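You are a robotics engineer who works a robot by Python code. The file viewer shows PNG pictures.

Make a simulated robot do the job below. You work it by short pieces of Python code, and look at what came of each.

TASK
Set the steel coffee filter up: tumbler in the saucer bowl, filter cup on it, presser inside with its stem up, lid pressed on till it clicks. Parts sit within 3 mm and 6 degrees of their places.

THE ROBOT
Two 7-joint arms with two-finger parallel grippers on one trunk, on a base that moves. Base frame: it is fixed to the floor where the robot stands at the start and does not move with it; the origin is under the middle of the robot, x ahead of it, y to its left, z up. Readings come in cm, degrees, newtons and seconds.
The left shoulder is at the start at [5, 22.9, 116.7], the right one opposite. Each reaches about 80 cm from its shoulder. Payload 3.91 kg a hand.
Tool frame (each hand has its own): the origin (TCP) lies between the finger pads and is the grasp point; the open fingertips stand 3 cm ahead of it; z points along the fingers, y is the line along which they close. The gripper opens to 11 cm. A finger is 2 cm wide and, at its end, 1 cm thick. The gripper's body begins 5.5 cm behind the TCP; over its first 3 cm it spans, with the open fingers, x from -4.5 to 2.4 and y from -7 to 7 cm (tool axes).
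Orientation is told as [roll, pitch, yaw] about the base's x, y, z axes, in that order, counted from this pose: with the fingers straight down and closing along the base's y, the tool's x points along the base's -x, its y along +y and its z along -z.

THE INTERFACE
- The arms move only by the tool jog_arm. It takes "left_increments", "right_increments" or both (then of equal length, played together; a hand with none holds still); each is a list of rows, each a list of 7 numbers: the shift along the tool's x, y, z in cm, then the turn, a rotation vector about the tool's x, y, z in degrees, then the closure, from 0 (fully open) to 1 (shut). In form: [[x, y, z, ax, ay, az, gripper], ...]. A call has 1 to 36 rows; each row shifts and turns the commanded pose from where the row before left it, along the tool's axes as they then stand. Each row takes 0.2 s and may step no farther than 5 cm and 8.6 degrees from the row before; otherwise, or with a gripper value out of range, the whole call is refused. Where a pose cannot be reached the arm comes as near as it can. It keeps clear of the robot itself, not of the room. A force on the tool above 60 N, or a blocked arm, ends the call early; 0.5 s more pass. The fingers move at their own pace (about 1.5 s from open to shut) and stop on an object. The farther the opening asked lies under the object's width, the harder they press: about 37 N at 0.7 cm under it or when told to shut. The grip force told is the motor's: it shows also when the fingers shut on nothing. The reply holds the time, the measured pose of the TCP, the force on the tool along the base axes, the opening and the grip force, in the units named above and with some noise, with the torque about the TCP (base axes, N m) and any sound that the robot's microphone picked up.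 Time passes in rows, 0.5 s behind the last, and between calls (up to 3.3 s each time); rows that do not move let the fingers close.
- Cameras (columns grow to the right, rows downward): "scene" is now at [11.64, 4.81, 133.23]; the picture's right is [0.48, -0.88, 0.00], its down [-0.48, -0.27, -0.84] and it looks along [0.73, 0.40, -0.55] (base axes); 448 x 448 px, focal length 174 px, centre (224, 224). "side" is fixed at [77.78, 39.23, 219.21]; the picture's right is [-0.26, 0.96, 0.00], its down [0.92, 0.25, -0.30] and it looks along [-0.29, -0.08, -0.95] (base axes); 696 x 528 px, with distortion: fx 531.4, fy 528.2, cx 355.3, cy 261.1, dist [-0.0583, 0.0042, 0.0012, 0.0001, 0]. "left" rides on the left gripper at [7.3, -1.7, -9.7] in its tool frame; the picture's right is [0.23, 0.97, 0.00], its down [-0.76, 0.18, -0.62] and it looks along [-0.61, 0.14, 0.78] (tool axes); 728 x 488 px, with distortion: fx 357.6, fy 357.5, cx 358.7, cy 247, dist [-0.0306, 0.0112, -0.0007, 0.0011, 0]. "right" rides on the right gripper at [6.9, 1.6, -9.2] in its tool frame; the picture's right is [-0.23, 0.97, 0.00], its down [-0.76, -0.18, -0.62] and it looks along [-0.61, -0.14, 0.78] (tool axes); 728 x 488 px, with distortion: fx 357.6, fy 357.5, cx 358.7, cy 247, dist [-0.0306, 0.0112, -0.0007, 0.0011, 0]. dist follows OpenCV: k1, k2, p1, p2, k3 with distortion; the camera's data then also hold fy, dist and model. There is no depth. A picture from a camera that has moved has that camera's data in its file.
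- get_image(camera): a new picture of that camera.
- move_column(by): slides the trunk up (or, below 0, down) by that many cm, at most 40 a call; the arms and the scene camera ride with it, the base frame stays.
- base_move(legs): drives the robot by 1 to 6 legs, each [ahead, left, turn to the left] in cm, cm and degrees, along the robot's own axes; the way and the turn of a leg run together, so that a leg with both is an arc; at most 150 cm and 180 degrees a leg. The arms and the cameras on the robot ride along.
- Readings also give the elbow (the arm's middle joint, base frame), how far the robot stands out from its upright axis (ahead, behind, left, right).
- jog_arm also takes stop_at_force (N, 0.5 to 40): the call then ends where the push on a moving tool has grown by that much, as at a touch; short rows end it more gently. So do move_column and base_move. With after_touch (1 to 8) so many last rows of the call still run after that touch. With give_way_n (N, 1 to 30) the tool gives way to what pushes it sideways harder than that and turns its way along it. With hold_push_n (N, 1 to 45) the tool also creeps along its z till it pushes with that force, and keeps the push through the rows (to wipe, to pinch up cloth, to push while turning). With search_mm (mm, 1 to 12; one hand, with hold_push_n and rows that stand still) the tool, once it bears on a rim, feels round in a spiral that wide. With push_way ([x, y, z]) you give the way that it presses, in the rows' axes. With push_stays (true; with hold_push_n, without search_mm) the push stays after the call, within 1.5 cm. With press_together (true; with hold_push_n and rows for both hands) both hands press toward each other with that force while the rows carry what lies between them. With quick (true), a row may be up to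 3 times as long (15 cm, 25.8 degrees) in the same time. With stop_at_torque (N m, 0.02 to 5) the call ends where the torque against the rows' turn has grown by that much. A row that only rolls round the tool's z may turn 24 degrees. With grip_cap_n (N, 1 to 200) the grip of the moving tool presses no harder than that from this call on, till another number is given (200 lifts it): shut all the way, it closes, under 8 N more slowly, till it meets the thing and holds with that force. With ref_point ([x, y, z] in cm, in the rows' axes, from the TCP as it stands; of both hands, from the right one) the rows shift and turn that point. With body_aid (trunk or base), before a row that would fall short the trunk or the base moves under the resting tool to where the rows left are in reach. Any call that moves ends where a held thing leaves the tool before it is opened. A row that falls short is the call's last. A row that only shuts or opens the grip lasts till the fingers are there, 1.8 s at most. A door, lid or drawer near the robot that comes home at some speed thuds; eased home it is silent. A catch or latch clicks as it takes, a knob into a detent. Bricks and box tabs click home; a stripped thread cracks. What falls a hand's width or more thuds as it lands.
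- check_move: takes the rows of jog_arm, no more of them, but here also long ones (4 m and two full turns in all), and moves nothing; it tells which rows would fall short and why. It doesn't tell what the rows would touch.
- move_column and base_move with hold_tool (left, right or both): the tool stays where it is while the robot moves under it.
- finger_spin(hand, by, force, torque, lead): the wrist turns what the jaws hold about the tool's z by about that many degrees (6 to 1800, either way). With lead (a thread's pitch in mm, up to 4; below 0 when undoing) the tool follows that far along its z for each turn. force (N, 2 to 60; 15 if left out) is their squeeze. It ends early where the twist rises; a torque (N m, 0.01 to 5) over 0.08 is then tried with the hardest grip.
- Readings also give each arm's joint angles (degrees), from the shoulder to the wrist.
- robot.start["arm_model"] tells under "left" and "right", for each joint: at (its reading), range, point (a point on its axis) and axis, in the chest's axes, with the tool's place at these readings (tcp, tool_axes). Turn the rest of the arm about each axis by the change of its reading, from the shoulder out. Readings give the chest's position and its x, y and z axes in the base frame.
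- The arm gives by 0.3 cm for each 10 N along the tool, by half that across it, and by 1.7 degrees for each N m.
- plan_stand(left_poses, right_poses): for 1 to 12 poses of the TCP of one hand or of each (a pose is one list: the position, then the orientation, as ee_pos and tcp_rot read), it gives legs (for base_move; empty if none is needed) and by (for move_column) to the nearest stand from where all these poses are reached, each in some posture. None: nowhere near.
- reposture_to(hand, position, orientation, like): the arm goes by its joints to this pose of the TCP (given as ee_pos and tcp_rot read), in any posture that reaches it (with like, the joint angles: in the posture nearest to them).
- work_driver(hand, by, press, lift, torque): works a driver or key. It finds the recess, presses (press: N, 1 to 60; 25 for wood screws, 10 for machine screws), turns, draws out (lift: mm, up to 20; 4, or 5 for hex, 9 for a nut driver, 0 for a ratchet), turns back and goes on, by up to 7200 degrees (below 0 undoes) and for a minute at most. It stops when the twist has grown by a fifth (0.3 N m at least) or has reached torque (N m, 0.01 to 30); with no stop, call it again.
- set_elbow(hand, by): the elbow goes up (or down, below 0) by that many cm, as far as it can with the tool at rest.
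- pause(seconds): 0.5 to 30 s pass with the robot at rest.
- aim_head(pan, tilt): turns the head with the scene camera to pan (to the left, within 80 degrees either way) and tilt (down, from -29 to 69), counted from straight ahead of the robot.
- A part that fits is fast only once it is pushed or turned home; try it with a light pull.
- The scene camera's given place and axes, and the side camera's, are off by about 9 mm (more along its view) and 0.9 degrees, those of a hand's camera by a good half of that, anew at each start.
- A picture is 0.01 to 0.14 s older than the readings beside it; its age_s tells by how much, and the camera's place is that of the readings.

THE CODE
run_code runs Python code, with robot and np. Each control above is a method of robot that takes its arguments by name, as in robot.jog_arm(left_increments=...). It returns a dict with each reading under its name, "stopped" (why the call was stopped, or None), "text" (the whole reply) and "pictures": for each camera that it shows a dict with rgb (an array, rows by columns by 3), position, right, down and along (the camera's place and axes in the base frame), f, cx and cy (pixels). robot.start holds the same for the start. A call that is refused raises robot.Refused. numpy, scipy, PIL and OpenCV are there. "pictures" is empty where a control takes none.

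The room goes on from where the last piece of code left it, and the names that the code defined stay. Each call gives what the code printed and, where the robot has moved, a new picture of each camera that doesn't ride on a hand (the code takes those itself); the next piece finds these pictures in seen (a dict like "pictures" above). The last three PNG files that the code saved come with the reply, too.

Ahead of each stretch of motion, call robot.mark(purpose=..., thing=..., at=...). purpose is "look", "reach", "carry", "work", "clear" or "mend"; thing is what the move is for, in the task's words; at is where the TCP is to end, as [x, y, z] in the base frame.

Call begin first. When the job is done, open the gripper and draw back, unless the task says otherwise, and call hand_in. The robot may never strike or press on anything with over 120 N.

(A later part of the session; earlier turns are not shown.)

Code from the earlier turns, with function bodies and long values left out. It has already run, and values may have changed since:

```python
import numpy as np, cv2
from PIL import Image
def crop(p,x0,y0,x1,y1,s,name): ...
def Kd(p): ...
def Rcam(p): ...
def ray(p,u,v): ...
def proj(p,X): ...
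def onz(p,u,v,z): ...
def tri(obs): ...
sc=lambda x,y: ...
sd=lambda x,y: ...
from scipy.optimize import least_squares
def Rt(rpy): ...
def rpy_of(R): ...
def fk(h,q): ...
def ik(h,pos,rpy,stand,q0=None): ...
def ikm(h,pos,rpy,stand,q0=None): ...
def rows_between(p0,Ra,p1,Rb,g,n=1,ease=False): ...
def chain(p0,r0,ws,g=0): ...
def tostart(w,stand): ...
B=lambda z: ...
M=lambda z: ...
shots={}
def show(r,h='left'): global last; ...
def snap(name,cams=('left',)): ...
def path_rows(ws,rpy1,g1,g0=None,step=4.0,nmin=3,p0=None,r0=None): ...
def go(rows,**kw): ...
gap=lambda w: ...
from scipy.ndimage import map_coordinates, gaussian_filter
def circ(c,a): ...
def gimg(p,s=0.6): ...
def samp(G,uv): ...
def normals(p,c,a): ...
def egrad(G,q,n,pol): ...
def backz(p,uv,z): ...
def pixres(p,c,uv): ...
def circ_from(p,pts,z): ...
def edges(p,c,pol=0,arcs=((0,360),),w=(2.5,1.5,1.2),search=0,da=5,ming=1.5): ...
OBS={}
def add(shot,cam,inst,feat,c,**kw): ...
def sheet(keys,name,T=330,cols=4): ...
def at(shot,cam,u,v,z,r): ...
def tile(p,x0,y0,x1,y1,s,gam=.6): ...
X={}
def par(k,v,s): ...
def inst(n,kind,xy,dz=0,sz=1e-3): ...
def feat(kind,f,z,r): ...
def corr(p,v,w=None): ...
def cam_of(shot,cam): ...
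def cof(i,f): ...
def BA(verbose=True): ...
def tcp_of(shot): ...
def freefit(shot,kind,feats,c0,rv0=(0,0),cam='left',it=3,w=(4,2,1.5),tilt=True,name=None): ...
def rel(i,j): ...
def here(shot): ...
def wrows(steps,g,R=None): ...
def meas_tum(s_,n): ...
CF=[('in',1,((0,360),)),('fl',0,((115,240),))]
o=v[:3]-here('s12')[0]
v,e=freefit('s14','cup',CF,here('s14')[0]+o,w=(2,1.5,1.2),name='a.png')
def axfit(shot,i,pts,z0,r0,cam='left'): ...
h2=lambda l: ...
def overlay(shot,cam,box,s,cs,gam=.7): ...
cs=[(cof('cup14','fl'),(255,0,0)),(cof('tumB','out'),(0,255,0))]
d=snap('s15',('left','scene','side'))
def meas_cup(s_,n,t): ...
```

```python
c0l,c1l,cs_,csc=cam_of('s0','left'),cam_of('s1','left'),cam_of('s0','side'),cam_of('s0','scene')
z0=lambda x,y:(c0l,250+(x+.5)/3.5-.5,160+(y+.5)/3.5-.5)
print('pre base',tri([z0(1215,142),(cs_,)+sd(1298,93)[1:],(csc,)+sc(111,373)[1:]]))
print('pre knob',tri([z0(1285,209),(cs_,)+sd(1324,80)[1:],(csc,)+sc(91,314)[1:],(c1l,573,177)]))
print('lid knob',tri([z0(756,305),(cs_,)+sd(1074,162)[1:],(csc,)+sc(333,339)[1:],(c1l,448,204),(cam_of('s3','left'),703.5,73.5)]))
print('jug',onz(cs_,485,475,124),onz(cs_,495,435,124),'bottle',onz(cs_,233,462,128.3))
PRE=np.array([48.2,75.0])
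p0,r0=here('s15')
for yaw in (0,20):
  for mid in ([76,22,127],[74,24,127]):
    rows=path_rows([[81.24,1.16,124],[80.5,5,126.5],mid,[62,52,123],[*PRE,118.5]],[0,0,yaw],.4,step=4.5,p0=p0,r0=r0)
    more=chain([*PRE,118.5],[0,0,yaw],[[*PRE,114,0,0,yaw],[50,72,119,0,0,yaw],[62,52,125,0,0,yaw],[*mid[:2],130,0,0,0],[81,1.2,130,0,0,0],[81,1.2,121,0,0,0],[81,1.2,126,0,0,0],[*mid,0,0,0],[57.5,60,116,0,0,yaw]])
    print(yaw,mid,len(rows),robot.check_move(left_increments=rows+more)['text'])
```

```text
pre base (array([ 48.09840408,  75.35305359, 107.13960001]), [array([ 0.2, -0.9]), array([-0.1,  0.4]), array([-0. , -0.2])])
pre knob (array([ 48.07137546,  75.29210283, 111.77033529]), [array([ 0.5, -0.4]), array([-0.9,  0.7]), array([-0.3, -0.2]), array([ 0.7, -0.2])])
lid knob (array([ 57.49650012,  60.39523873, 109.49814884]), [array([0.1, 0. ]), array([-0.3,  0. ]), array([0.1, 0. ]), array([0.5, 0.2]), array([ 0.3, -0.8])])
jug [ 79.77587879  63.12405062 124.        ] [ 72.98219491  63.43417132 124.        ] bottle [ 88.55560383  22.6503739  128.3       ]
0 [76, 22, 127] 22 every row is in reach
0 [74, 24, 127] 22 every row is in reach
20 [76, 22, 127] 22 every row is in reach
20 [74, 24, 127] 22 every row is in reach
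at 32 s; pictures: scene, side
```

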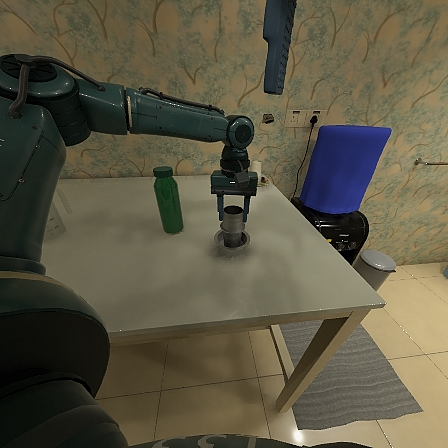

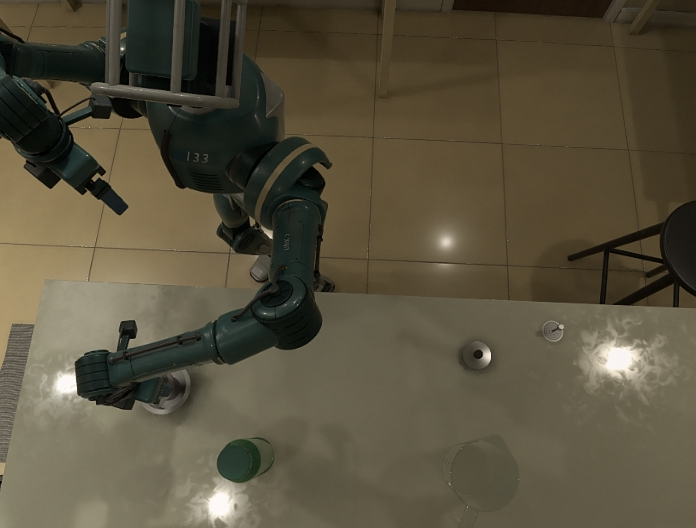

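```python
PRE=np.array([48.08,75.32])
robot.mark(purpose='clear',thing='filter cup',at=[81.2,1.2,120.0])
r=go([[0,0,0,0,0,0,gap(7.6)]])
snap('s16',('left',))
print(freefit('s16','cup',CF,cof('cup15','in')[:3],w=(2,1.5,1.2)))
p0,r0=here('s16')
robot.mark(purpose='reach',thing='presser',at=[48.1,75.3,114.0])
r=go(path_rows([[81.24,1.16,124.2],[80.5,5,126.5],[75,23,127],[62,52,123],[*PRE,117.5]],[0,0,20],lambda f:np.interp(f,[0,.2,.8,1],[gap(7.6),gap(7.6),gap(4.5),gap(4.5)]),step=4.5,p0=p0,r0=r0))
d=snap('s17',('left','scene','side','right'))
print(here('s17'))
Image.fromarray(tile(d['left'],0,0,728,400,2,.7)).save('a.png')
Image.fromarray(np.hstack([tile(d['scene'],200,195,265,260,10),tile(d['side'],125,352,190,417,10)])).save('b.png')
```

```text
{'stopped': None, 'time': 32.6, 'left_ee_pos': [81.18, 1.17, 120.0], 'left_tcp_rot': [-0.1, 0.1, 0.1], 'left_force': [1.0, 0.4, 0.2], 'left_mean force': [-0.16, 0.01, 0.14], 'left_moment': [0.0, 0.02, 0.0], 'left_finger_gap': 7.64, 'left_grasp_force': 0.1, 'left_joint angles': [-49.4, 142.9, 50.3, 90.0, 122.0, -79.5, 60.8], 'left_elbow': [65.19, 26.25, 143.14], "left joints allow a turn about the tool's z of": [240.0, -110.0], 'robot x, y, heading': [26.91, -1.48, -22.1], 'chest position': [26.64, -1.49, 127.62]}
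>> left joints allow a turn about the tool's z of: [240.0, -110.0]
(array([ 81.12239058,   1.11091826, 120.2417763 ,   0.02559911,
        -0.01784839]), np.float64(0.11426257783432364))
{'stopped': None, 'time': 38.3, 'left_ee_pos': [47.59, 75.03, 117.27], 'left_tcp_rot': [-0.2, -0.4, 20.1], 'left_force': [-0.1, 0.0, -0.3], 'left_moment': [0.0, 0.0, 0.04], 'left_finger_gap': 4.45, 'left_grasp_force': 0.1, 'left_joint angles': [72.0, 126.8, -80.2, 41.8, 101.0, -94.6, -41.3], 'left_elbow': [34.83, 47.93, 133.45], "left joints allow a turn about the tool's z of": [130.0, -210.0], 'robot x, y, heading': [26.91, -1.48, -22.1], 'chest position': [26.58, -1.61, 127.83]}
>> left joints allow a turn about the tool's z of: [130.0, -210.0]
(array([ 47.56566402,  75.06781758, 117.17986096]), array([-0.25910903, -0.37233897, 20.12336242]))
at 38 s; pictures: scene, side, a.png, b.png
```

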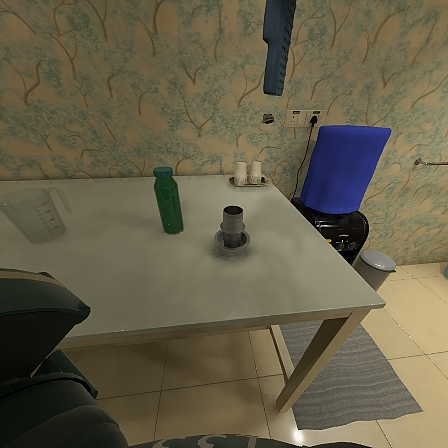

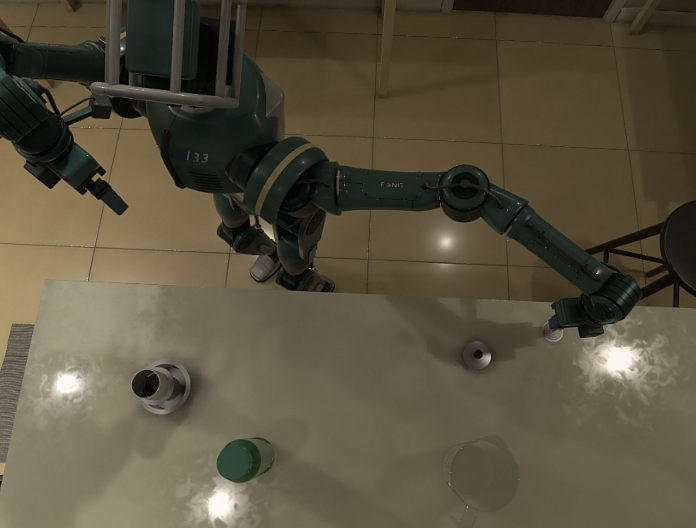

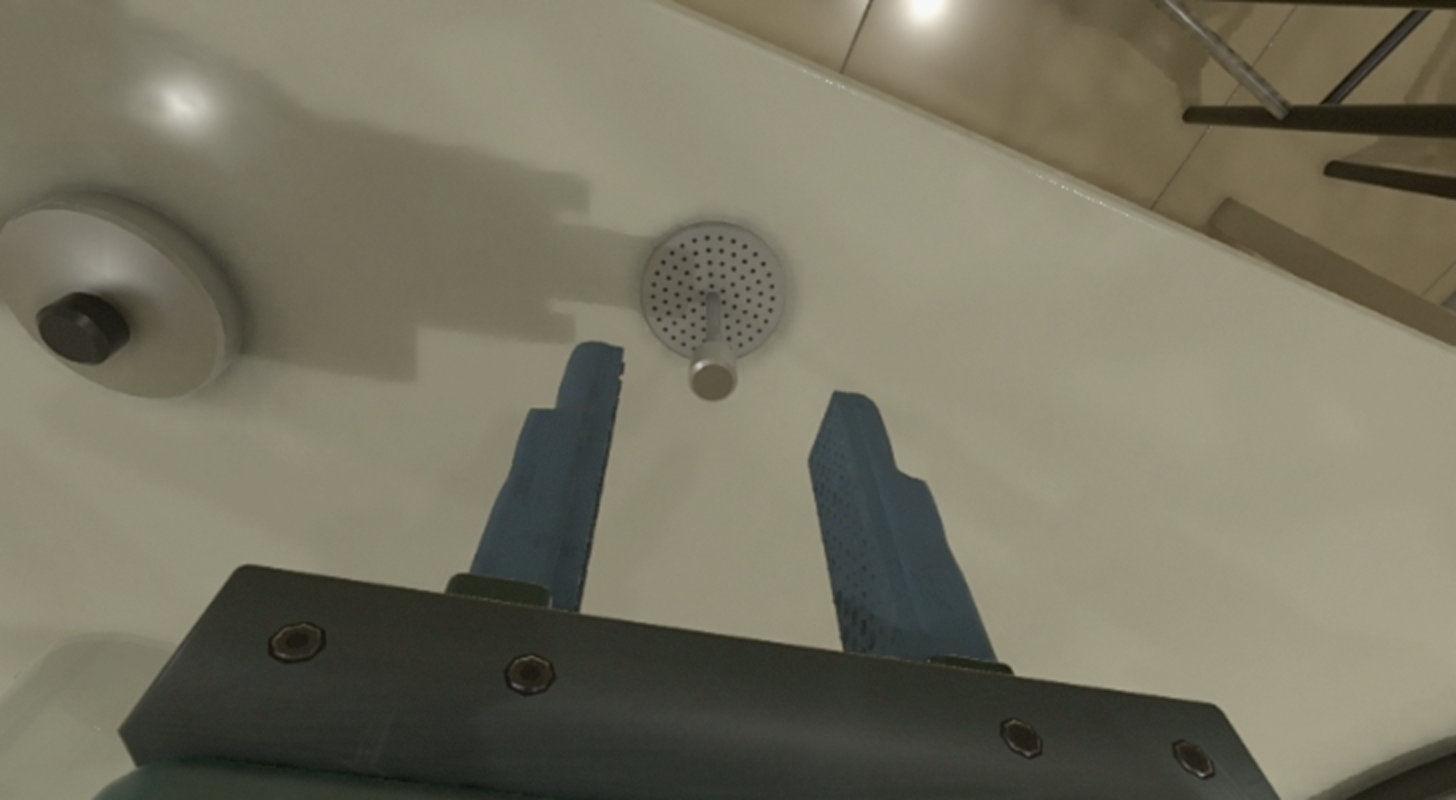

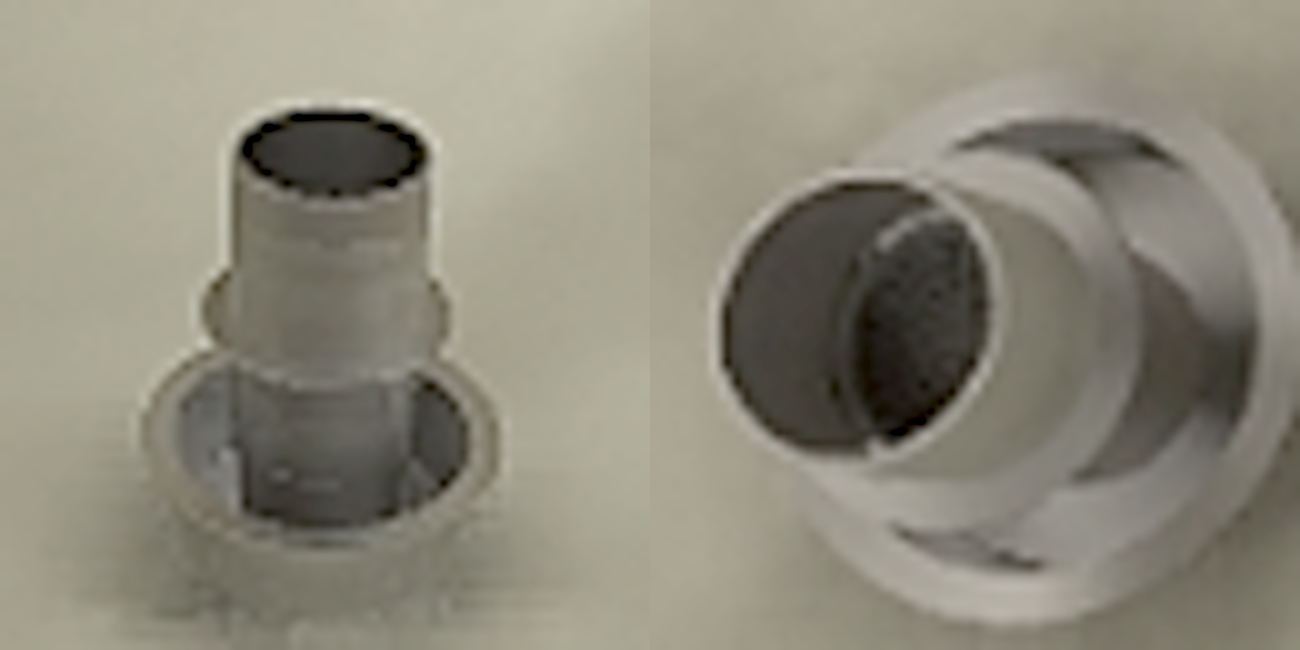

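```python
pc=cam_of('s17','left')
inst('pre','pre',PRE)
c=add('s17','left','pre','disc',circ_from(pc,h2([[642,290],[713,222],[786,290],[670,347],[760,345]]),107.2),pol=0,arcs=((45,350),),w=(1.5,1.2),corr=True,ming=1);feat('pre','disc',107.2,c[3])
c=add('s17','left','pre','top',circ_from(pc,h2([[689,379],[713,401],[737,379]]),112.3),pol=0,arcs=((-75,115),),w=(1.2,1),corr=True,ming=1,da=8);feat('pre','top',112.3,c[3])
for s_,c_ in (('s0','left'),('s1','left'),('s0','side')):
    add(s_,c_,'pre','disc',cof('pre','disc'),pol=0,search=1,w=(1.2,1),corr=True,ming=1)
inst('cupB','cup',[81.09,1.18],7.06,.3)
add('s16','left','cupB','in',cof('cupB','in'),pol=1,search=1.5,w=(1.5,1.2),corr=True)
add('s16','left','cupB','fl',cof('cupB','fl'),pol=0,arcs=((85,255),),search=1.5,w=(1.5,1.2),corr=True,ming=1)
add('s16','left','bowl','out',cof('bowl','out'),pol=0,arcs=((75,275),),search=2,corr=True,ming=1)
add('s17','side','cupB','in',cof('cupB','in'),pol=1,search=1,w=(1.2,1),corr=True)
add('s17','scene','cupB','in',cof('cupB','in'),pol=1,search=1,w=(1.2,1),corr=True)
POSN=.05;C,ix=BA();rel('tumB','cupB');rel('tumB','bowl');print(here('s17'))
sheet([k for k in OBS if k[2]=='pre'],'a.png')
Image.fromarray(np.hstack([tile(shots['s17']['left'],305,100,405,210,7),overlay('s17','left',(305,100,405,210),7,[(cof('pre','disc'),(255,0,0)),(cof('pre','top'),(255,0,0)),(cof('pre','top')-[0,0,1.2,0],(0,255,0))])])).save('b.png')
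```

```text
s17 left pre disc [ 48.06  75.15 107.2    2.22] 52 0.17
s17 left pre top [ 48.05  75.14 112.3    0.56] 20 0.09
s0 left pre disc [ 48.11  75.15 107.2    2.27] 67 0.19
s1 left pre disc [ 48.15  75.03 107.2    2.24] 69 0.17
s0 side pre disc [ 48.03  75.3  107.2    2.31] 66 0.1
s16 left cupB in [ 81.13   1.11 120.23   2.53] 70 0.07
s16 left cupB fl [ 81.18   1.11 115.05   3.62] 28 0.24
s16 left bowl out [ 80.99   1.17 110.79   5.44] 39 0.1
s17 side cupB in [ 81.12   1.18 120.23   2.49] 70 0.12
s17 scene cupB in [ 80.95   1.11 120.23   2.55] 70 0.12
left [ 0.33  0.41  0.59 -0.2  -0.09 -0.96] +- [0.05 0.05 0.04 0.02 0.04 0.09]
right [0. 0. 0. 0. 0. 0.] +- [0.35 0.35 0.35 0.3  0.3  0.6 ]
side [-0.58 -0.01 -0.24  0.68  0.02  0.94] +- [0.19 0.11 0.06 0.23 0.35 0.12]
scene [-0.02  0.11 -0.23 -0.21  1.01  1.22] +- [0.2  0.19 0.11 0.17 0.18 0.14]
fing [ 0.94  2.99  0.01 -0.  ] +- [0.01 0.05 0.03 0.03]
('i', 'tum') [65.74 40.71 -0.  ] +- [0.06 0.03 0.  ]
('i', 'cup') [67.05 23.65 -0.  ] +- [0.06 0.03 0.  ]
('i', 'bowl') [80.94  1.21 -0.  ] +- [0.06 0.02 0.  ]
('f', 'tum', 'in') [114.47   2.76] +- [0.1  0.01]
('f', 'tum', 'out') [114.51   3.38] +- [0.1  0.01]
('f', 'cup', 'in') [113.16   2.53] +- [0.1  0.01]
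('f', 'cup', 'fl') [107.99   3.59] +- [0.1  0.01]
('f', 'bowl', 'out') [110.8    5.42] +- [0.1  0.01]
('f', 'bowl', 'in') [110.69   4.5 ] +- [0.1  0.01]
('i', 'tum6') [80.88  1.28  5.64] +- [0.07 0.03 0.07]
('i', 'tum7') [80.85  1.25  0.71] +- [0.06 0.02 0.06]
('i', 'tum8') [81.08  1.19  0.36] +- [0.06 0.02 0.06]
('f', 'cup', 'out') [113.14   2.68] +- [0.1  0.02]
('i', 'tumB') [81.06  1.16  0.36] +- [0.06 0.02 0.05]
('i', 'cup13') [81.03  1.21  9.4 ] +- [0.06 0.02 0.05]
('i', 'cup14') [80.95  1.13  7.55] +- [0.06 0.02 0.05]
('i', 'cup15') [81.1   1.17  7.06] +- [0.06 0.02 0.05]
('i', 'pre') [48.11 75.17 -0.  ] +- [0.07 0.07 0.  ]
('f', 'pre', 'disc') [107.11   2.24] +- [0.14 0.02]
('f', 'pre', 'top') [112.19   0.57] +- [0.14 0.03]
('i', 'cupB') [81.12  1.16  7.02] +- [0.06 0.02 0.05]
bad []
tumB - cupB [-0.063 -0.001] +- [0.03  0.016] [81.06  1.16  0.36] [81.12  1.16  7.02]
tumB - bowl [ 0.118 -0.053] +- [0.025 0.01 ] [81.06  1.16  0.36] [80.94  1.21 -0.  ]
(array([ 47.58193992,  75.06556059, 117.18955031]), array([-0.27232629, -0.37946984, 20.12171251]))
at 38 s; pictures: a.png, b.png
```

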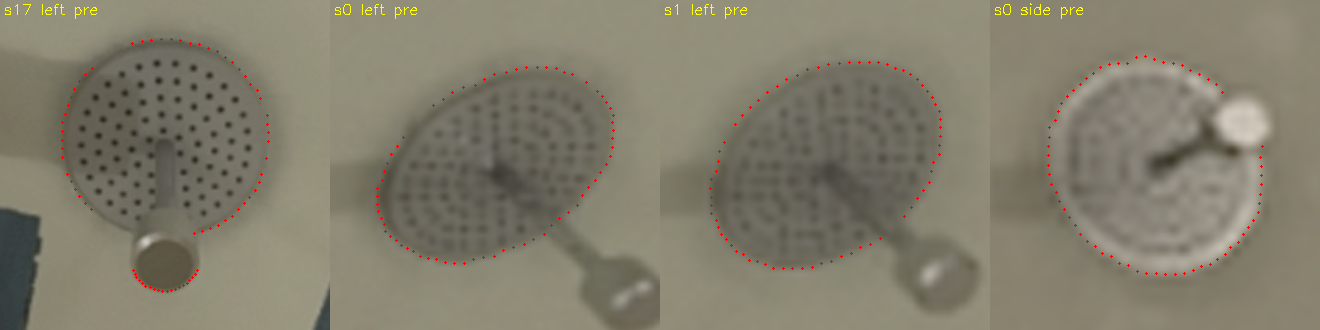

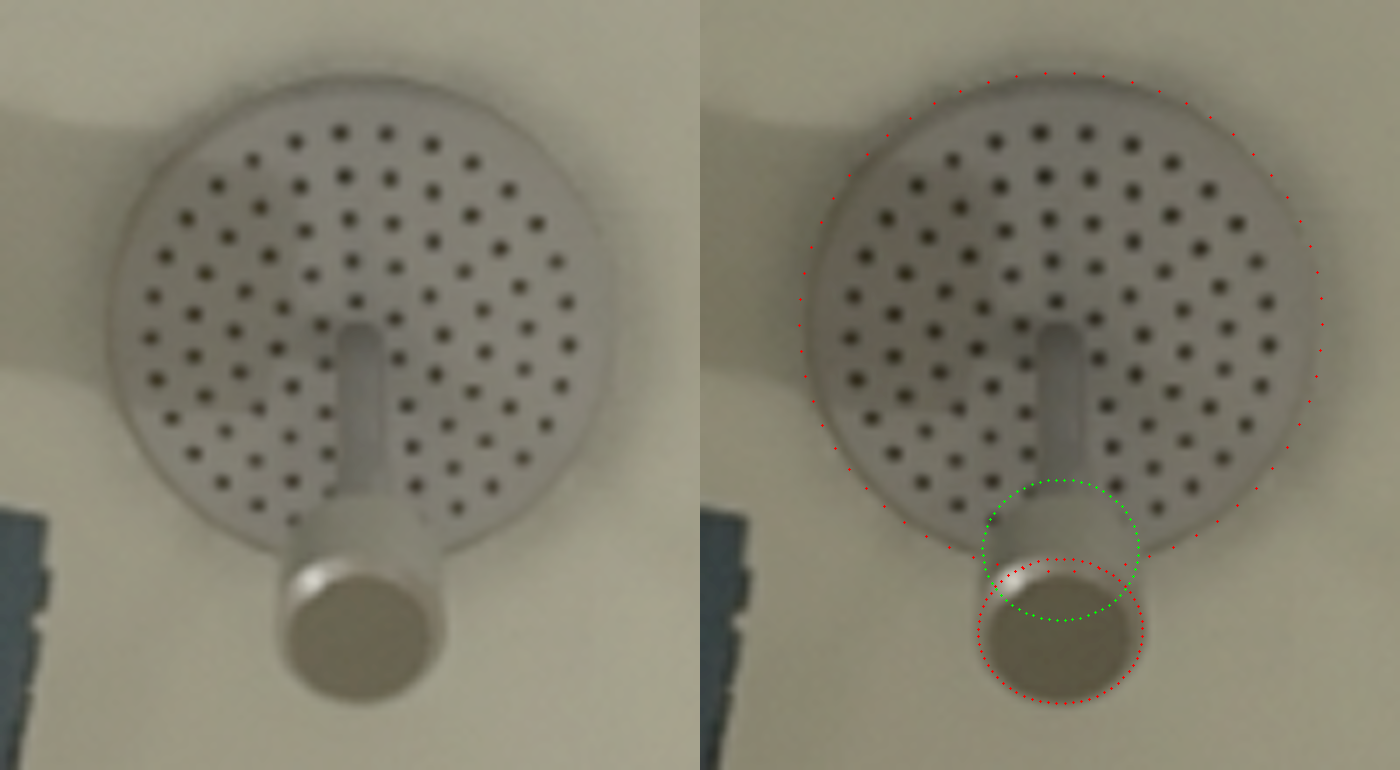

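```python
p0,r0=here('s17');PRE=X[('i','pre')][:2].copy()
robot.mark(purpose='reach',thing='presser',at=[float(PRE[0]),float(PRE[1]),113.8])
r=go(path_rows([[PRE[0]-.08,PRE[1],115.4],[*PRE,113.8]],[0,0,20],gap(3.0),gap(4.5),step=1.5,nmin=4,p0=p0,r0=r0))
d=snap('s18',('left',))
PF=[('disc',0,((50,340),)),('top',0,((-75,115),))]
v,e=freefit('s18','pre',PF,cof('pre','disc')[:3],w=(3,1.5,1.2),tilt=False,name='a.png');print(v.round(2),e,(v[:3]-here('s18')[0]).round(2),here('s18'))
```

```text
{'stopped': None, 'time': 39.8, 'left_ee_pos': [48.24, 75.26, 113.66], 'left_tcp_rot': [-0.1, 0.1, 20.1], 'left_force': [0.5, 0.2, 0.0], 'left_moment': [0.02, 0.02, 0.0], 'left_finger_gap': 2.92, 'left_grasp_force': 0.1, 'left_joint angles': [76.8, 125.1, -85.4, 41.6, 99.6, -91.6, -40.6], 'left_elbow': [35.37, 48.34, 131.5], "left joints allow a turn about the tool's z of": [130.0, -210.0], 'robot x, y, heading': [26.91, -1.48, -22.1], 'chest position': [26.58, -1.6, 127.83]}
>> left joints allow a turn about the tool's z of: [130.0, -210.0]
[ 48.03  75.26 107.11   0.     0.  ] 0.19369351946896265 [-0.21 -0.15 -6.61] (array([ 48.23828833,  75.41403578, 113.7190673 ]), array([-0.00787728,  0.24263079, 20.05008255]))
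at 40 s; pictures: scene, side, a.png
```

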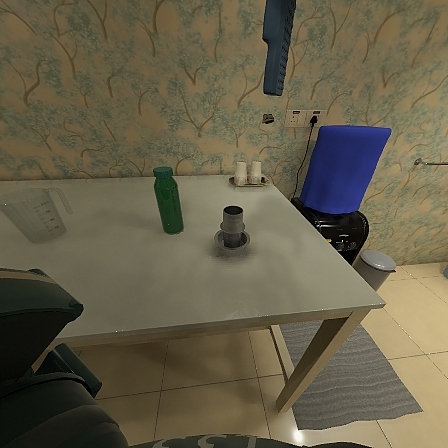

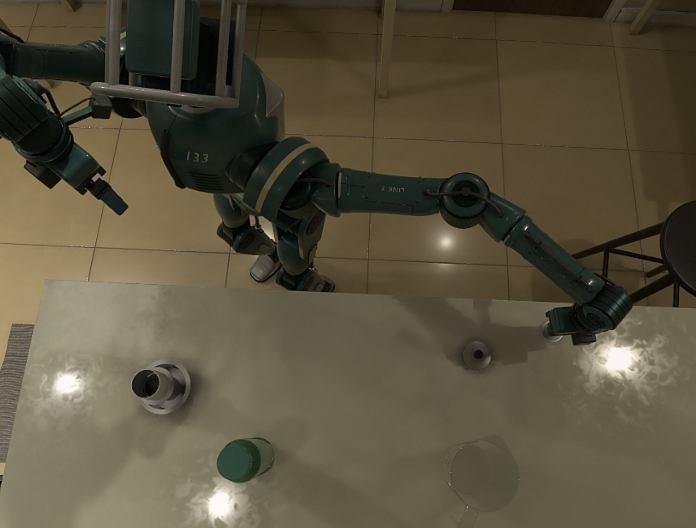

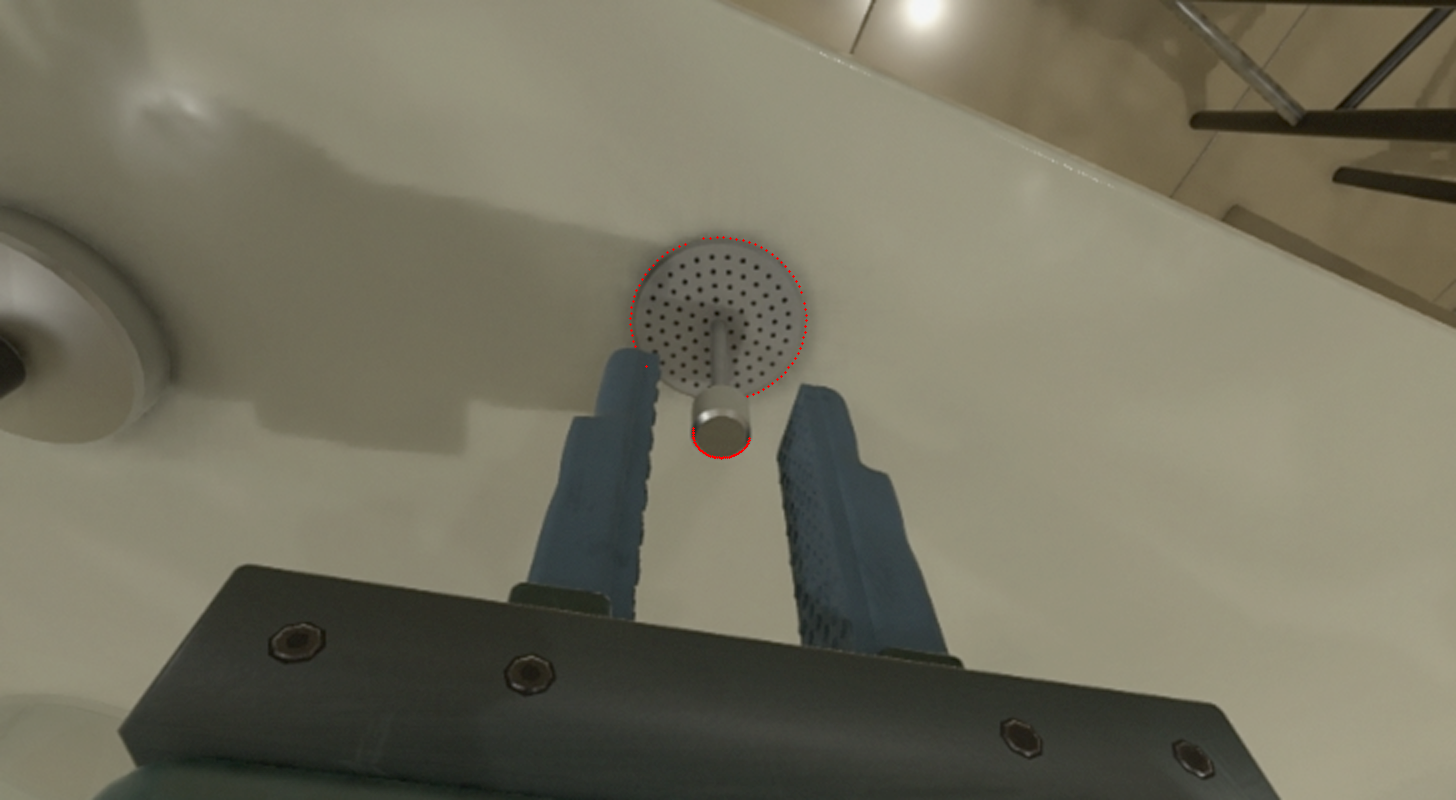

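```python
r=go(wrows([[-.17,-.12,.05]],gap(2.4))+[[0,0,0,0,0,0,gap(2.0)],[0,0,0,0,0,0,1.0]],grip_cap_n=20)
d=snap('s19',('left',))
PF=[('disc',0,((75,305),)),('top',0,((-50,90),))]
v,e=freefit('s19','pre',PF,here('s19')[0]+[-.03,0,-6.65],w=(3,1.5,1.2),name='a.png');print(v.round(2),e,(v[:3]-here('s19')[0]).round(2),here('s19'))
```

```text
{'stopped': None, 'time': 41.2, 'left_ee_pos': [48.08, 75.2, 113.74], 'left_tcp_rot': [0.0, 0.2, 20.1], 'left_force': [-0.2, 0.4, -0.4], 'left_mean force': [-0.18, -0.16, -0.12], 'left_moment': [-0.04, -0.03, 0.0], 'left_finger_gap': 1.1, 'left_grasp_force': 18.1, 'left_joint angles': [76.9, 125.9, -85.5, 42.8, 99.6, -91.6, -40.3], 'left_elbow': [34.89, 47.77, 131.85], "left joints allow a turn about the tool's z of": [130.0, -210.0], 'robot x, y, heading': [26.91, -1.48, -22.1], 'chest position': [26.58, -1.6, 127.83]}
>> left joints allow a turn about the tool's z of: [130.0, -210.0]
[ 48.05  75.29 107.13  -0.21   0.05] 0.1931447059647961 [ 0.03  0.03 -6.6 ] (array([ 48.01809283,  75.26786674, 113.73495627]), array([-0.09359215,  0.17595118, 19.99124782]))
at 41 s; pictures: scene, side, a.png
```

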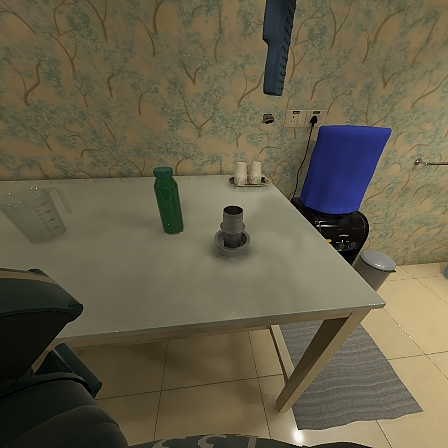

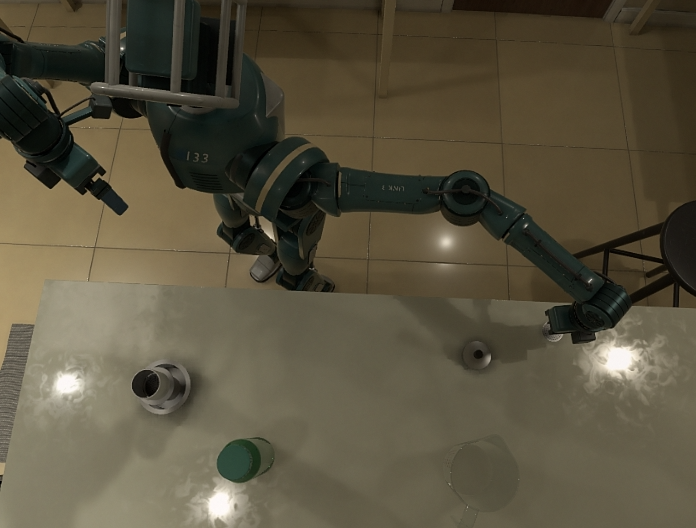

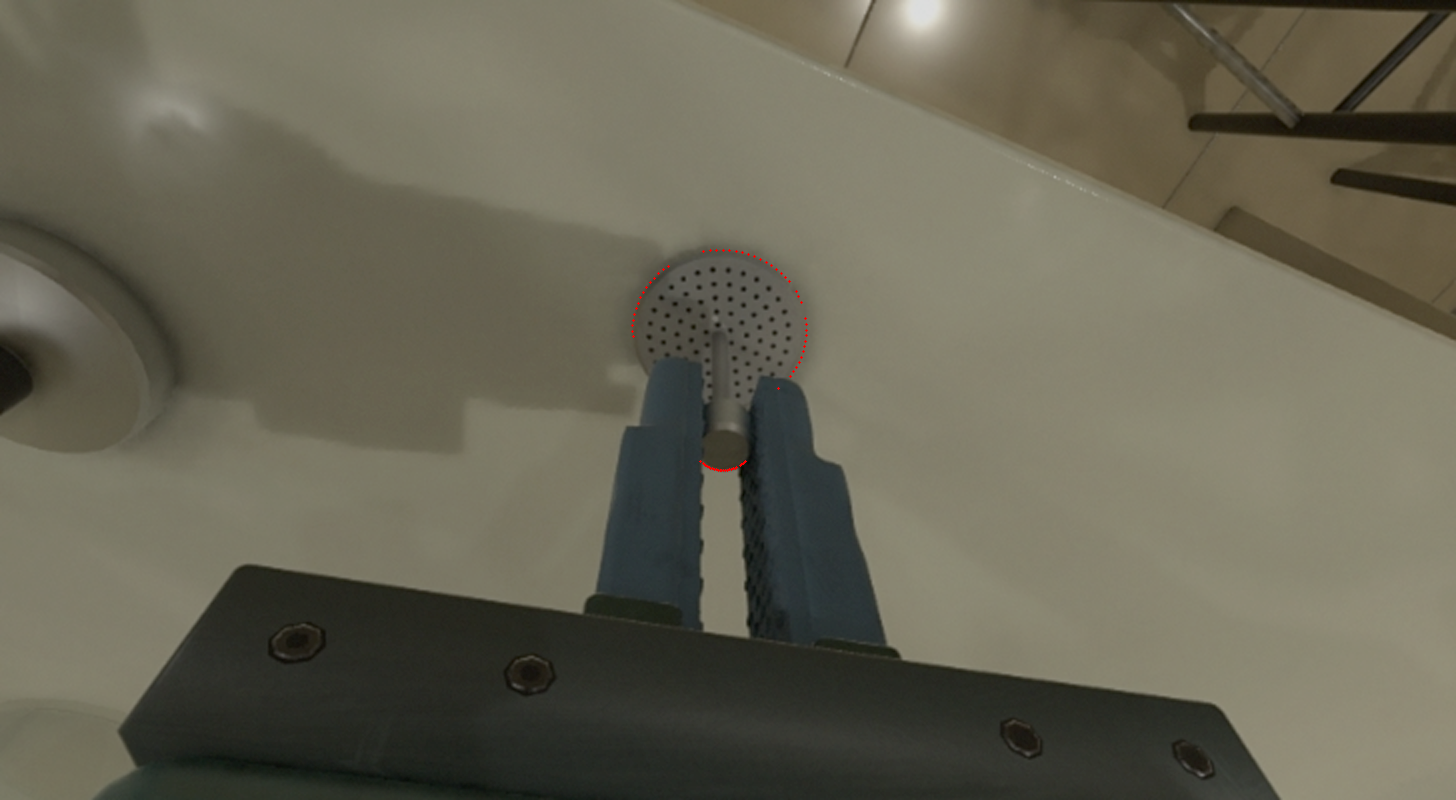

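```python
p0,r0=here('s19');r0=np.array([-.05,.18,20.25]);CUP=X[('i','cupB')][:2].copy()
robot.mark(purpose='carry',thing='presser',at=[float(CUP[0]),float(CUP[1]),121.2])
r=go(path_rows([[48.8,74,117],[62,52,125],[75,23,130],[80,6,130.2],[*CUP,128.7]],[0,0,0],1.0,step=4.3,p0=p0,r0=r0))
d=snap('s20',('left','scene','side'))
v,e=freefit('s20','pre',PF,here('s20')[0]+[.03,0,-6.6],w=(3,1.5,1.2),name='a.png');print(v.round(2),e,(v[:3]-here('s20')[0]).round(2),here('s20'))
Image.fromarray(tile(d['scene'],200,170,270,265,8)).save('b.png')
```

```text
{'stopped': None, 'time': 46.2, 'left_ee_pos': [81.18, 1.2, 128.64], 'left_tcp_rot': [0.1, -0.1, 0.0], 'left_force': [-0.3, -0.5, -0.1], 'left_moment': [0.0, 0.02, 0.02], 'left_finger_gap': 1.07, 'left_grasp_force': 18.1, 'left_joint angles': [-44.4, 144.9, 55.6, 82.0, 125.7, -91.4, 58.3], 'left_elbow': [63.97, 25.63, 145.48], "left joints allow a turn about the tool's z of": [230.0, -110.0], 'robot x, y, heading': [26.91, -1.48, -22.1], 'chest position': [26.61, -1.6, 127.79]}
>> left joints allow a turn about the tool's z of: [230.0, -110.0]
[ 81.38   1.24 121.86  -0.18  -0.15] 0.19932801157445007 [ 0.19  0.03 -6.74] (array([ 81.18990603,   1.20338224, 128.60376352]), array([ 0.03015617, -0.10129009, -0.09223715]))
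at 46 s; pictures: scene, side, a.png, b.png
```

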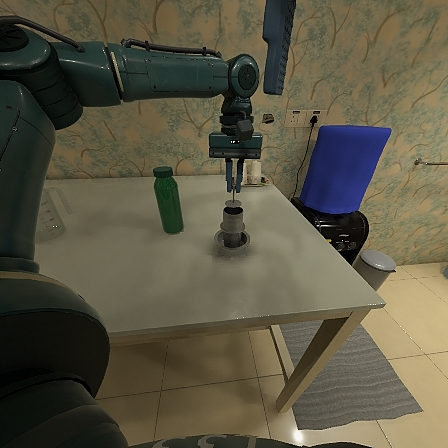

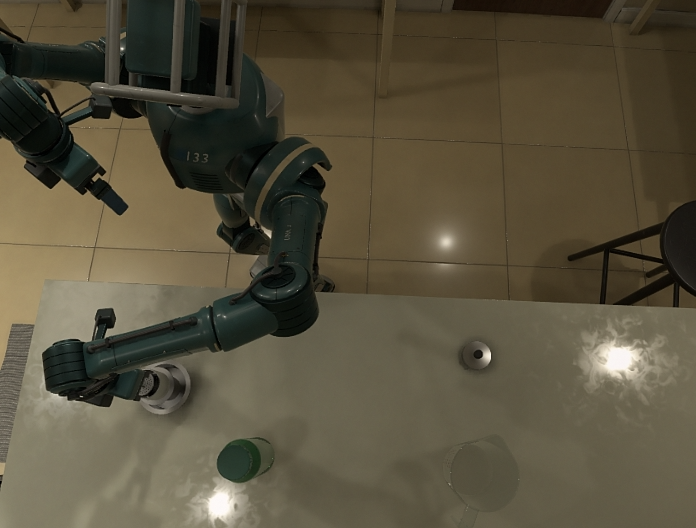

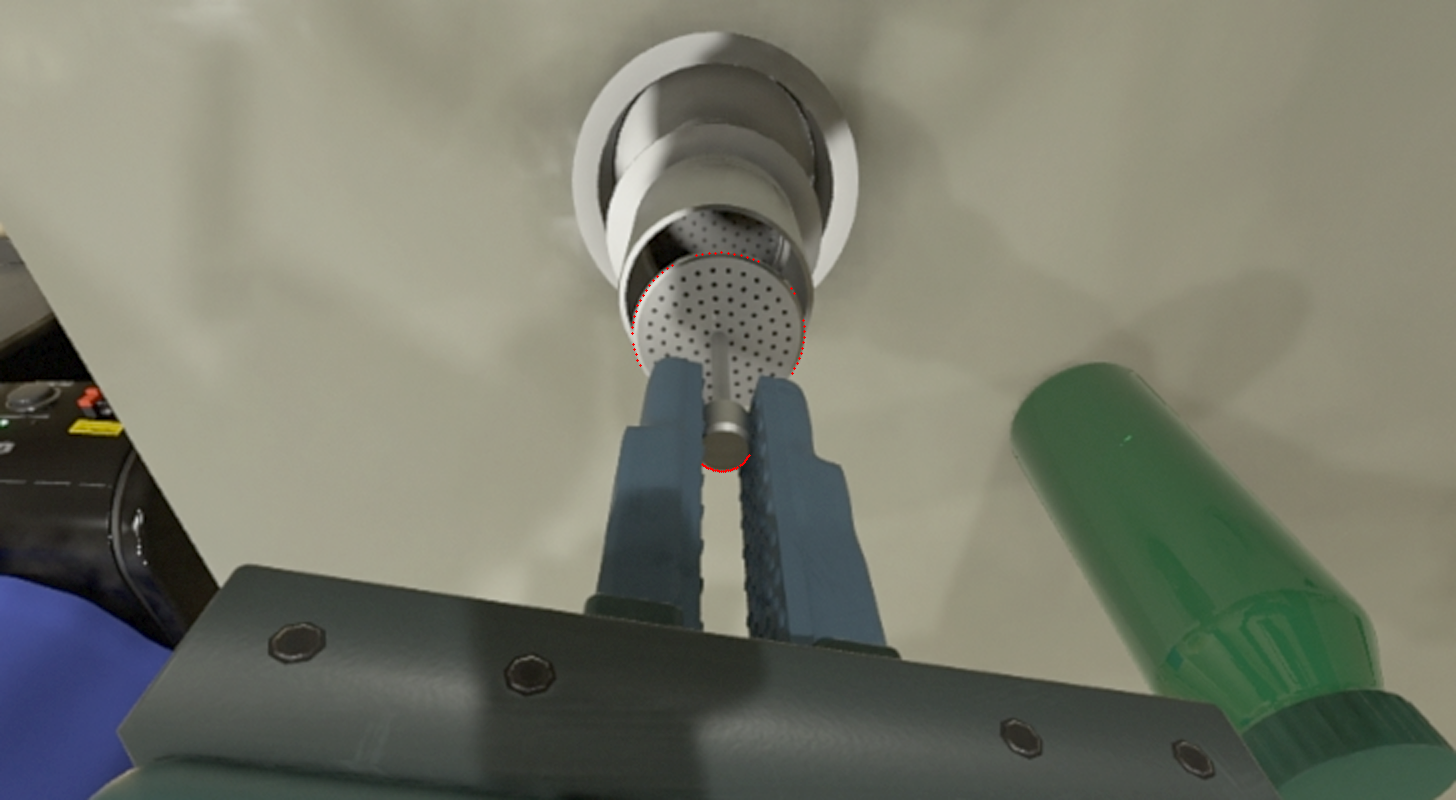

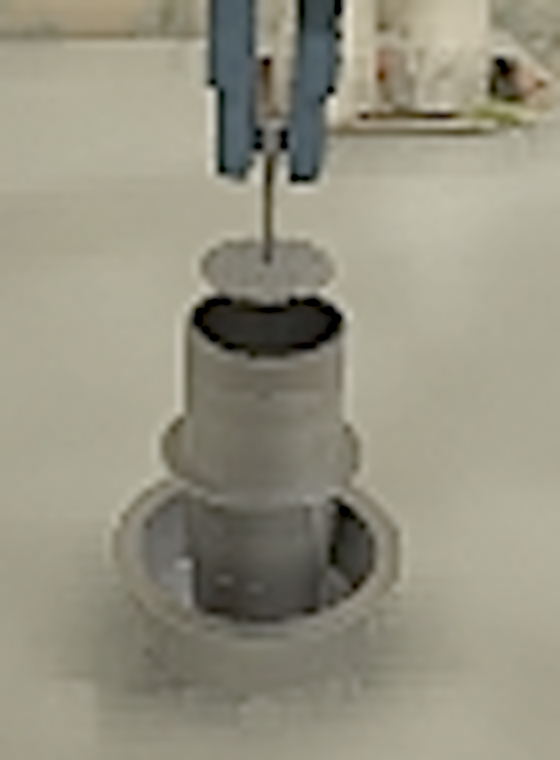

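```python
from scipy.ndimage import minimum_filter
def dots(shot,c):
    p=cam_of(shot,'left');g=p['rgb'].astype(float).mean(2);L=gaussian_filter(g,.9)/gaussian_filter(g,2.5)
    ys,xs=np.nonzero((L==minimum_filter(L,5))&(L<.87));out=[]
    for x,y in zip(xs,ys):
        if 2<x<724 and 2<y<300:
            out.append([x+.5*(L[y,x-1]-L[y,x+1])/(L[y,x-1]-2*L[y,x]+L[y,x+1]),y+.5*(L[y-1,x]-L[y+1,x])/(L[y-1,x]-2*L[y,x]+L[y+1,x])])
    out=np.array(out);W=backz(p,out,c[2]);c=np.array([*c,1.79])
    for tol in (.17,.1,.05):
        m=np.abs(np.linalg.norm(W[:,:2]-c[:2],axis=1)-c[3])<tol;c=circ_from(p,out[m],c[2])
    return c,out[m]
for s_,c in (('s17',[48.1,75.17,107.3]),('s18',[48.03,75.26,107.3]),('s19',[48.05,75.29,107.3]),('s20',[81.25,1.22,122.17])):
    c,pts=dots(s_,c);t,R=tcp_of(s_);print(s_,c.round(3),len(pts),(R.T@(c[:3]-t)).round(2))
    if s_=='s17': feat('pre','dots',107.3,c[3])
    if s_ in('s17','s18'): OBS[(s_,'left','pre','dots')]=pts
    if s_=='s20': inst('pre20','pre',c[:2],14.87,.07);OBS[(s_,'left','pre20','dots')]=pts
add('s18','left','pre','top',cof('pre','top'),pol=0,arcs=((-75,115),),search=3,w=(1.2,1),corr=True,ming=1,da=8)
add('s20','left','cupB','in',cof('cupB','in'),pol=1,arcs=((100,280),),search=1.5,w=(1.5,1.2),corr=True)
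add('s20','left','cupB','fl',cof('cupB','fl'),pol=0,arcs=((85,265),),search=1.5,w=(1.5,1.2),corr=True,ming=1)
add('s20','left','bowl','out',cof('bowl','out'),pol=0,arcs=((40,295),),search=2,corr=True,ming=1)
add('s20','left','bowl','in',cof('bowl','in'),pol=0,arcs=((60,285),),search=2,w=(1.5,1.2),corr=True,ming=1)
C,ix=BA(False);rel('cupB','pre20');rel('cupB','tumB');rel('tumB','bowl');print(cof('pre20','dots'),cof('pre','dots'),cof('cupB','in'),here('s20'))
```

```text
s17 [ 48.077  75.141 107.3     1.78 ] 27 [-0.43 -0.05  9.89]
s18 [ 47.979  75.222 107.3     1.779] 28 [ 0.28 -0.09  6.42]
s19 [ 48.025  75.255 107.3     1.779] 23 [-0.02 -0.    6.43]
s20 [ 81.241   1.21  122.17    1.783] 23 [-0.04  0.    6.43]
s18 left pre top [ 48.    75.23 112.19   0.6 ] 24 0.1
s20 left cupB in [ 81.12   1.23 120.18   2.59] 26 0.27
s20 left cupB fl [ 81.2    1.14 115.01   3.59] 30 0.18
s20 left bowl out [ 81.01   1.16 110.8    5.4 ] 47 0.1
s20 left bowl in [ 80.99   1.16 110.69   4.47] 40 0.13
cupB - pre20 [-0.175 -0.034] +- [0.064 0.022] [81.1   1.19  7.04] [81.27  1.22 14.88]
cupB - tumB [0.036 0.029] +- [0.028 0.013] [81.1   1.19  7.04] [81.06  1.16  0.36]
tumB - bowl [ 0.118 -0.056] +- [0.025 0.01 ] [81.06  1.16  0.36] [80.95  1.22 -0.  ]
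[ 81.27364887   1.22445559 122.04023227   1.7948371 ] [ 48.08586983  75.21107146 107.16339953   1.7948371 ] [ 81.09875517   1.19057031 120.19835885   2.53062911] (array([ 81.17371708,   1.18293428, 128.61557571]), array([ 0.16900508,  0.00743092, -0.10242607]))
at 46 s; pictures: none, as the robot has not moved
```

```python
r=go(wrows([[-.08,-.03,-.3],[-.05,-.01,-.48]]+[[0,0,-.49]]*10+[[0,0,-.3]],1.0,Rt([0,0,0])),stop_at_force=3)
d=snap('s21',('left','scene'))
print(here('s21'))
add('s21','left','cupB','in',cof('cupB','in'),pol=1,arcs=((105,255),),search=1.5,w=(1.5,1.2),corr=True)
add('s21','left','cupB','fl',cof('cupB','fl'),pol=0,arcs=((85,265),),search=1.5,w=(1.5,1.2),corr=True,ming=1)
add('s21','left','bowl','out',cof('bowl','out'),pol=0,arcs=((70,280),),search=2,corr=True,ming=1)
C,ix=BA(False);print(here('s21'),cof('cupB','in'))
Image.fromarray(overlay('s21','left',(240,0,480,300),3,[(cof('cupB','in'),(255,0,0)),(cof('cupB','fl'),(255,0,0))])).save('a.png')
```

```text
{'stopped': None, 'time': 49.2, 'left_ee_pos': [80.98, 0.89, 122.48], 'left_tcp_rot': [0.1, -0.2, -0.1], 'left_force': [0.0, -1.2, 0.4], 'left_moment': [-0.05, -0.02, 0.02], 'left_finger_gap': 1.07, 'left_grasp_force': 17.7, 'left_joint angles': [-48.2, 143.2, 52.7, 88.6, 122.6, -83.0, 61.1], 'left_elbow': [64.88, 25.9, 143.88], "left joints allow a turn about the tool's z of": [240.0, -110.0], 'robot x, y, heading': [26.91, -1.48, -22.1], 'chest position': [26.58, -1.61, 127.79]}
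>> left joints allow a turn about the tool's z of: [240.0, -110.0]
(array([ 80.98376713,   0.89489955, 122.43620801]), array([ 0.06944445, -0.18983355, -0.05397873]))
s21 left cupB in [ 81.1    1.16 120.2    2.68] 30 0.09
s21 left cupB fl [ 81.12   1.17 115.03   3.59] 27 0.22
s21 left bowl out [ 80.93   1.21 110.79   5.4 ] 42 0.1
(array([ 81.02505554,   0.91490306, 122.43783519]), array([ 0.02933305, -0.06793905, -0.05147048])) [ 81.08105994   1.18233452 120.20927016   2.54181042]
at 49 s; pictures: scene, side, a.png
```

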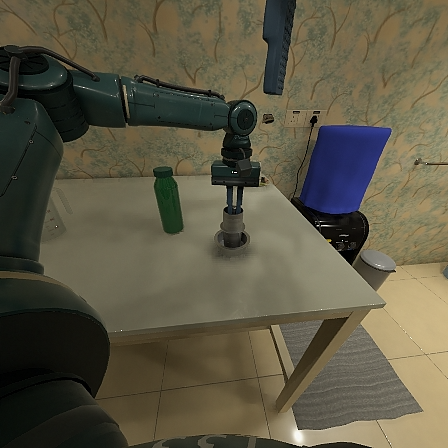

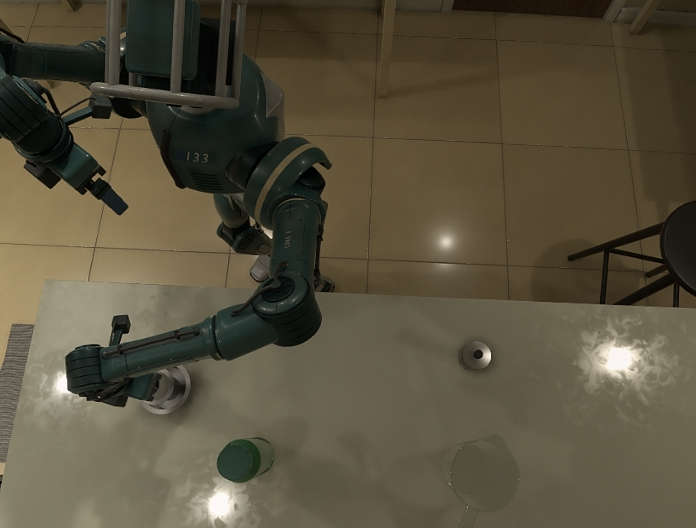

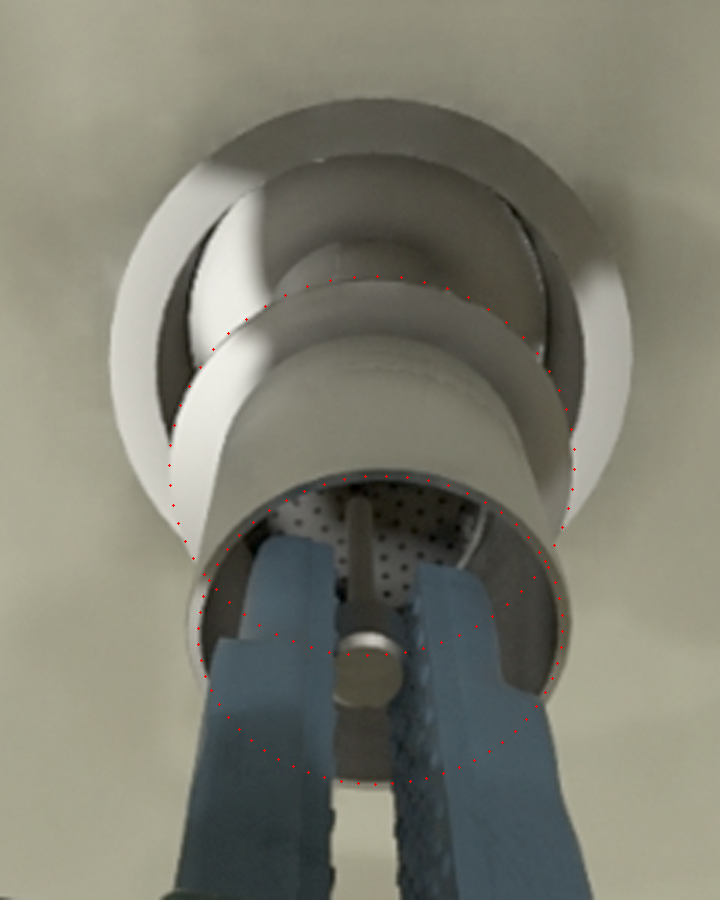

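```python
OBS[('s21','left','cupB','out')]=OBS.pop(('s21','left','cupB','in'))
OBS.pop(('s20','left','cupB','in'))
r=go(wrows([[.01,.12,-.15],[.01,.12,-.2],[0,.02,-.1]],1.0,Rt([0,0,0])),stop_at_force=3)
def loc(s_,out=True):
    if out: add(s_,'left','cupB','out',cof('cupB','out'),pol=0,arcs=((105,255),),search=1,w=(1.5,1.2),corr=True)
    add(s_,'left','cupB','fl',cof('cupB','fl'),pol=0,arcs=((85,265),),search=1.5,w=(1.5,1.2),corr=True,ming=1)
    add(s_,'left','bowl','out',cof('bowl','out'),pol=0,arcs=((70,280),),search=2,corr=True,ming=1)
    global C,ix
    C,ix=BA(False);print(here(s_),cof('cupB','in'))
d=snap('s22',('left','scene'));loc('s22')
Image.fromarray(overlay('s22','left',(240,0,480,300),3,[(cof('cupB','in'),(255,0,0)),(cof('cupB','fl'),(255,0,0))])).save('a.png')
```

```text
{'stopped': None, 'time': 50.1, 'left_ee_pos': [80.85, 1.28, 122.08], 'left_tcp_rot': [0.0, -0.2, -0.1], 'left_force': [0.4, 0.4, 0.2], 'left_moment': [-0.02, 0.01, 0.02], 'left_finger_gap': 1.07, 'left_grasp_force': 18.3, 'left_joint angles': [-48.1, 142.4, 52.3, 89.6, 122.1, -82.5, 61.2], 'left_elbow': [64.91, 26.55, 143.67], "left joints allow a turn about the tool's z of": [240.0, -110.0], 'robot x, y, heading': [26.91, -1.48, -22.1], 'chest position': [26.58, -1.6, 127.79]}
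>> left joints allow a turn about the tool's z of: [240.0, -110.0]
s22 left cupB out [ 81.1    1.28 120.19   2.69] 30 0.12
s22 left cupB fl [ 81.11   1.29 115.06   3.58] 25 0.18
s22 left bowl out [ 80.93   1.35 110.8    5.4 ] 42 0.1
(array([ 80.9240596 ,   1.24564202, 122.01643732]), array([ 0.06917779, -0.19198207, -0.10947515])) [ 81.13142998   1.17815041 120.18410939   2.52778092]
at 50 s; pictures: scene, side, a.png
```

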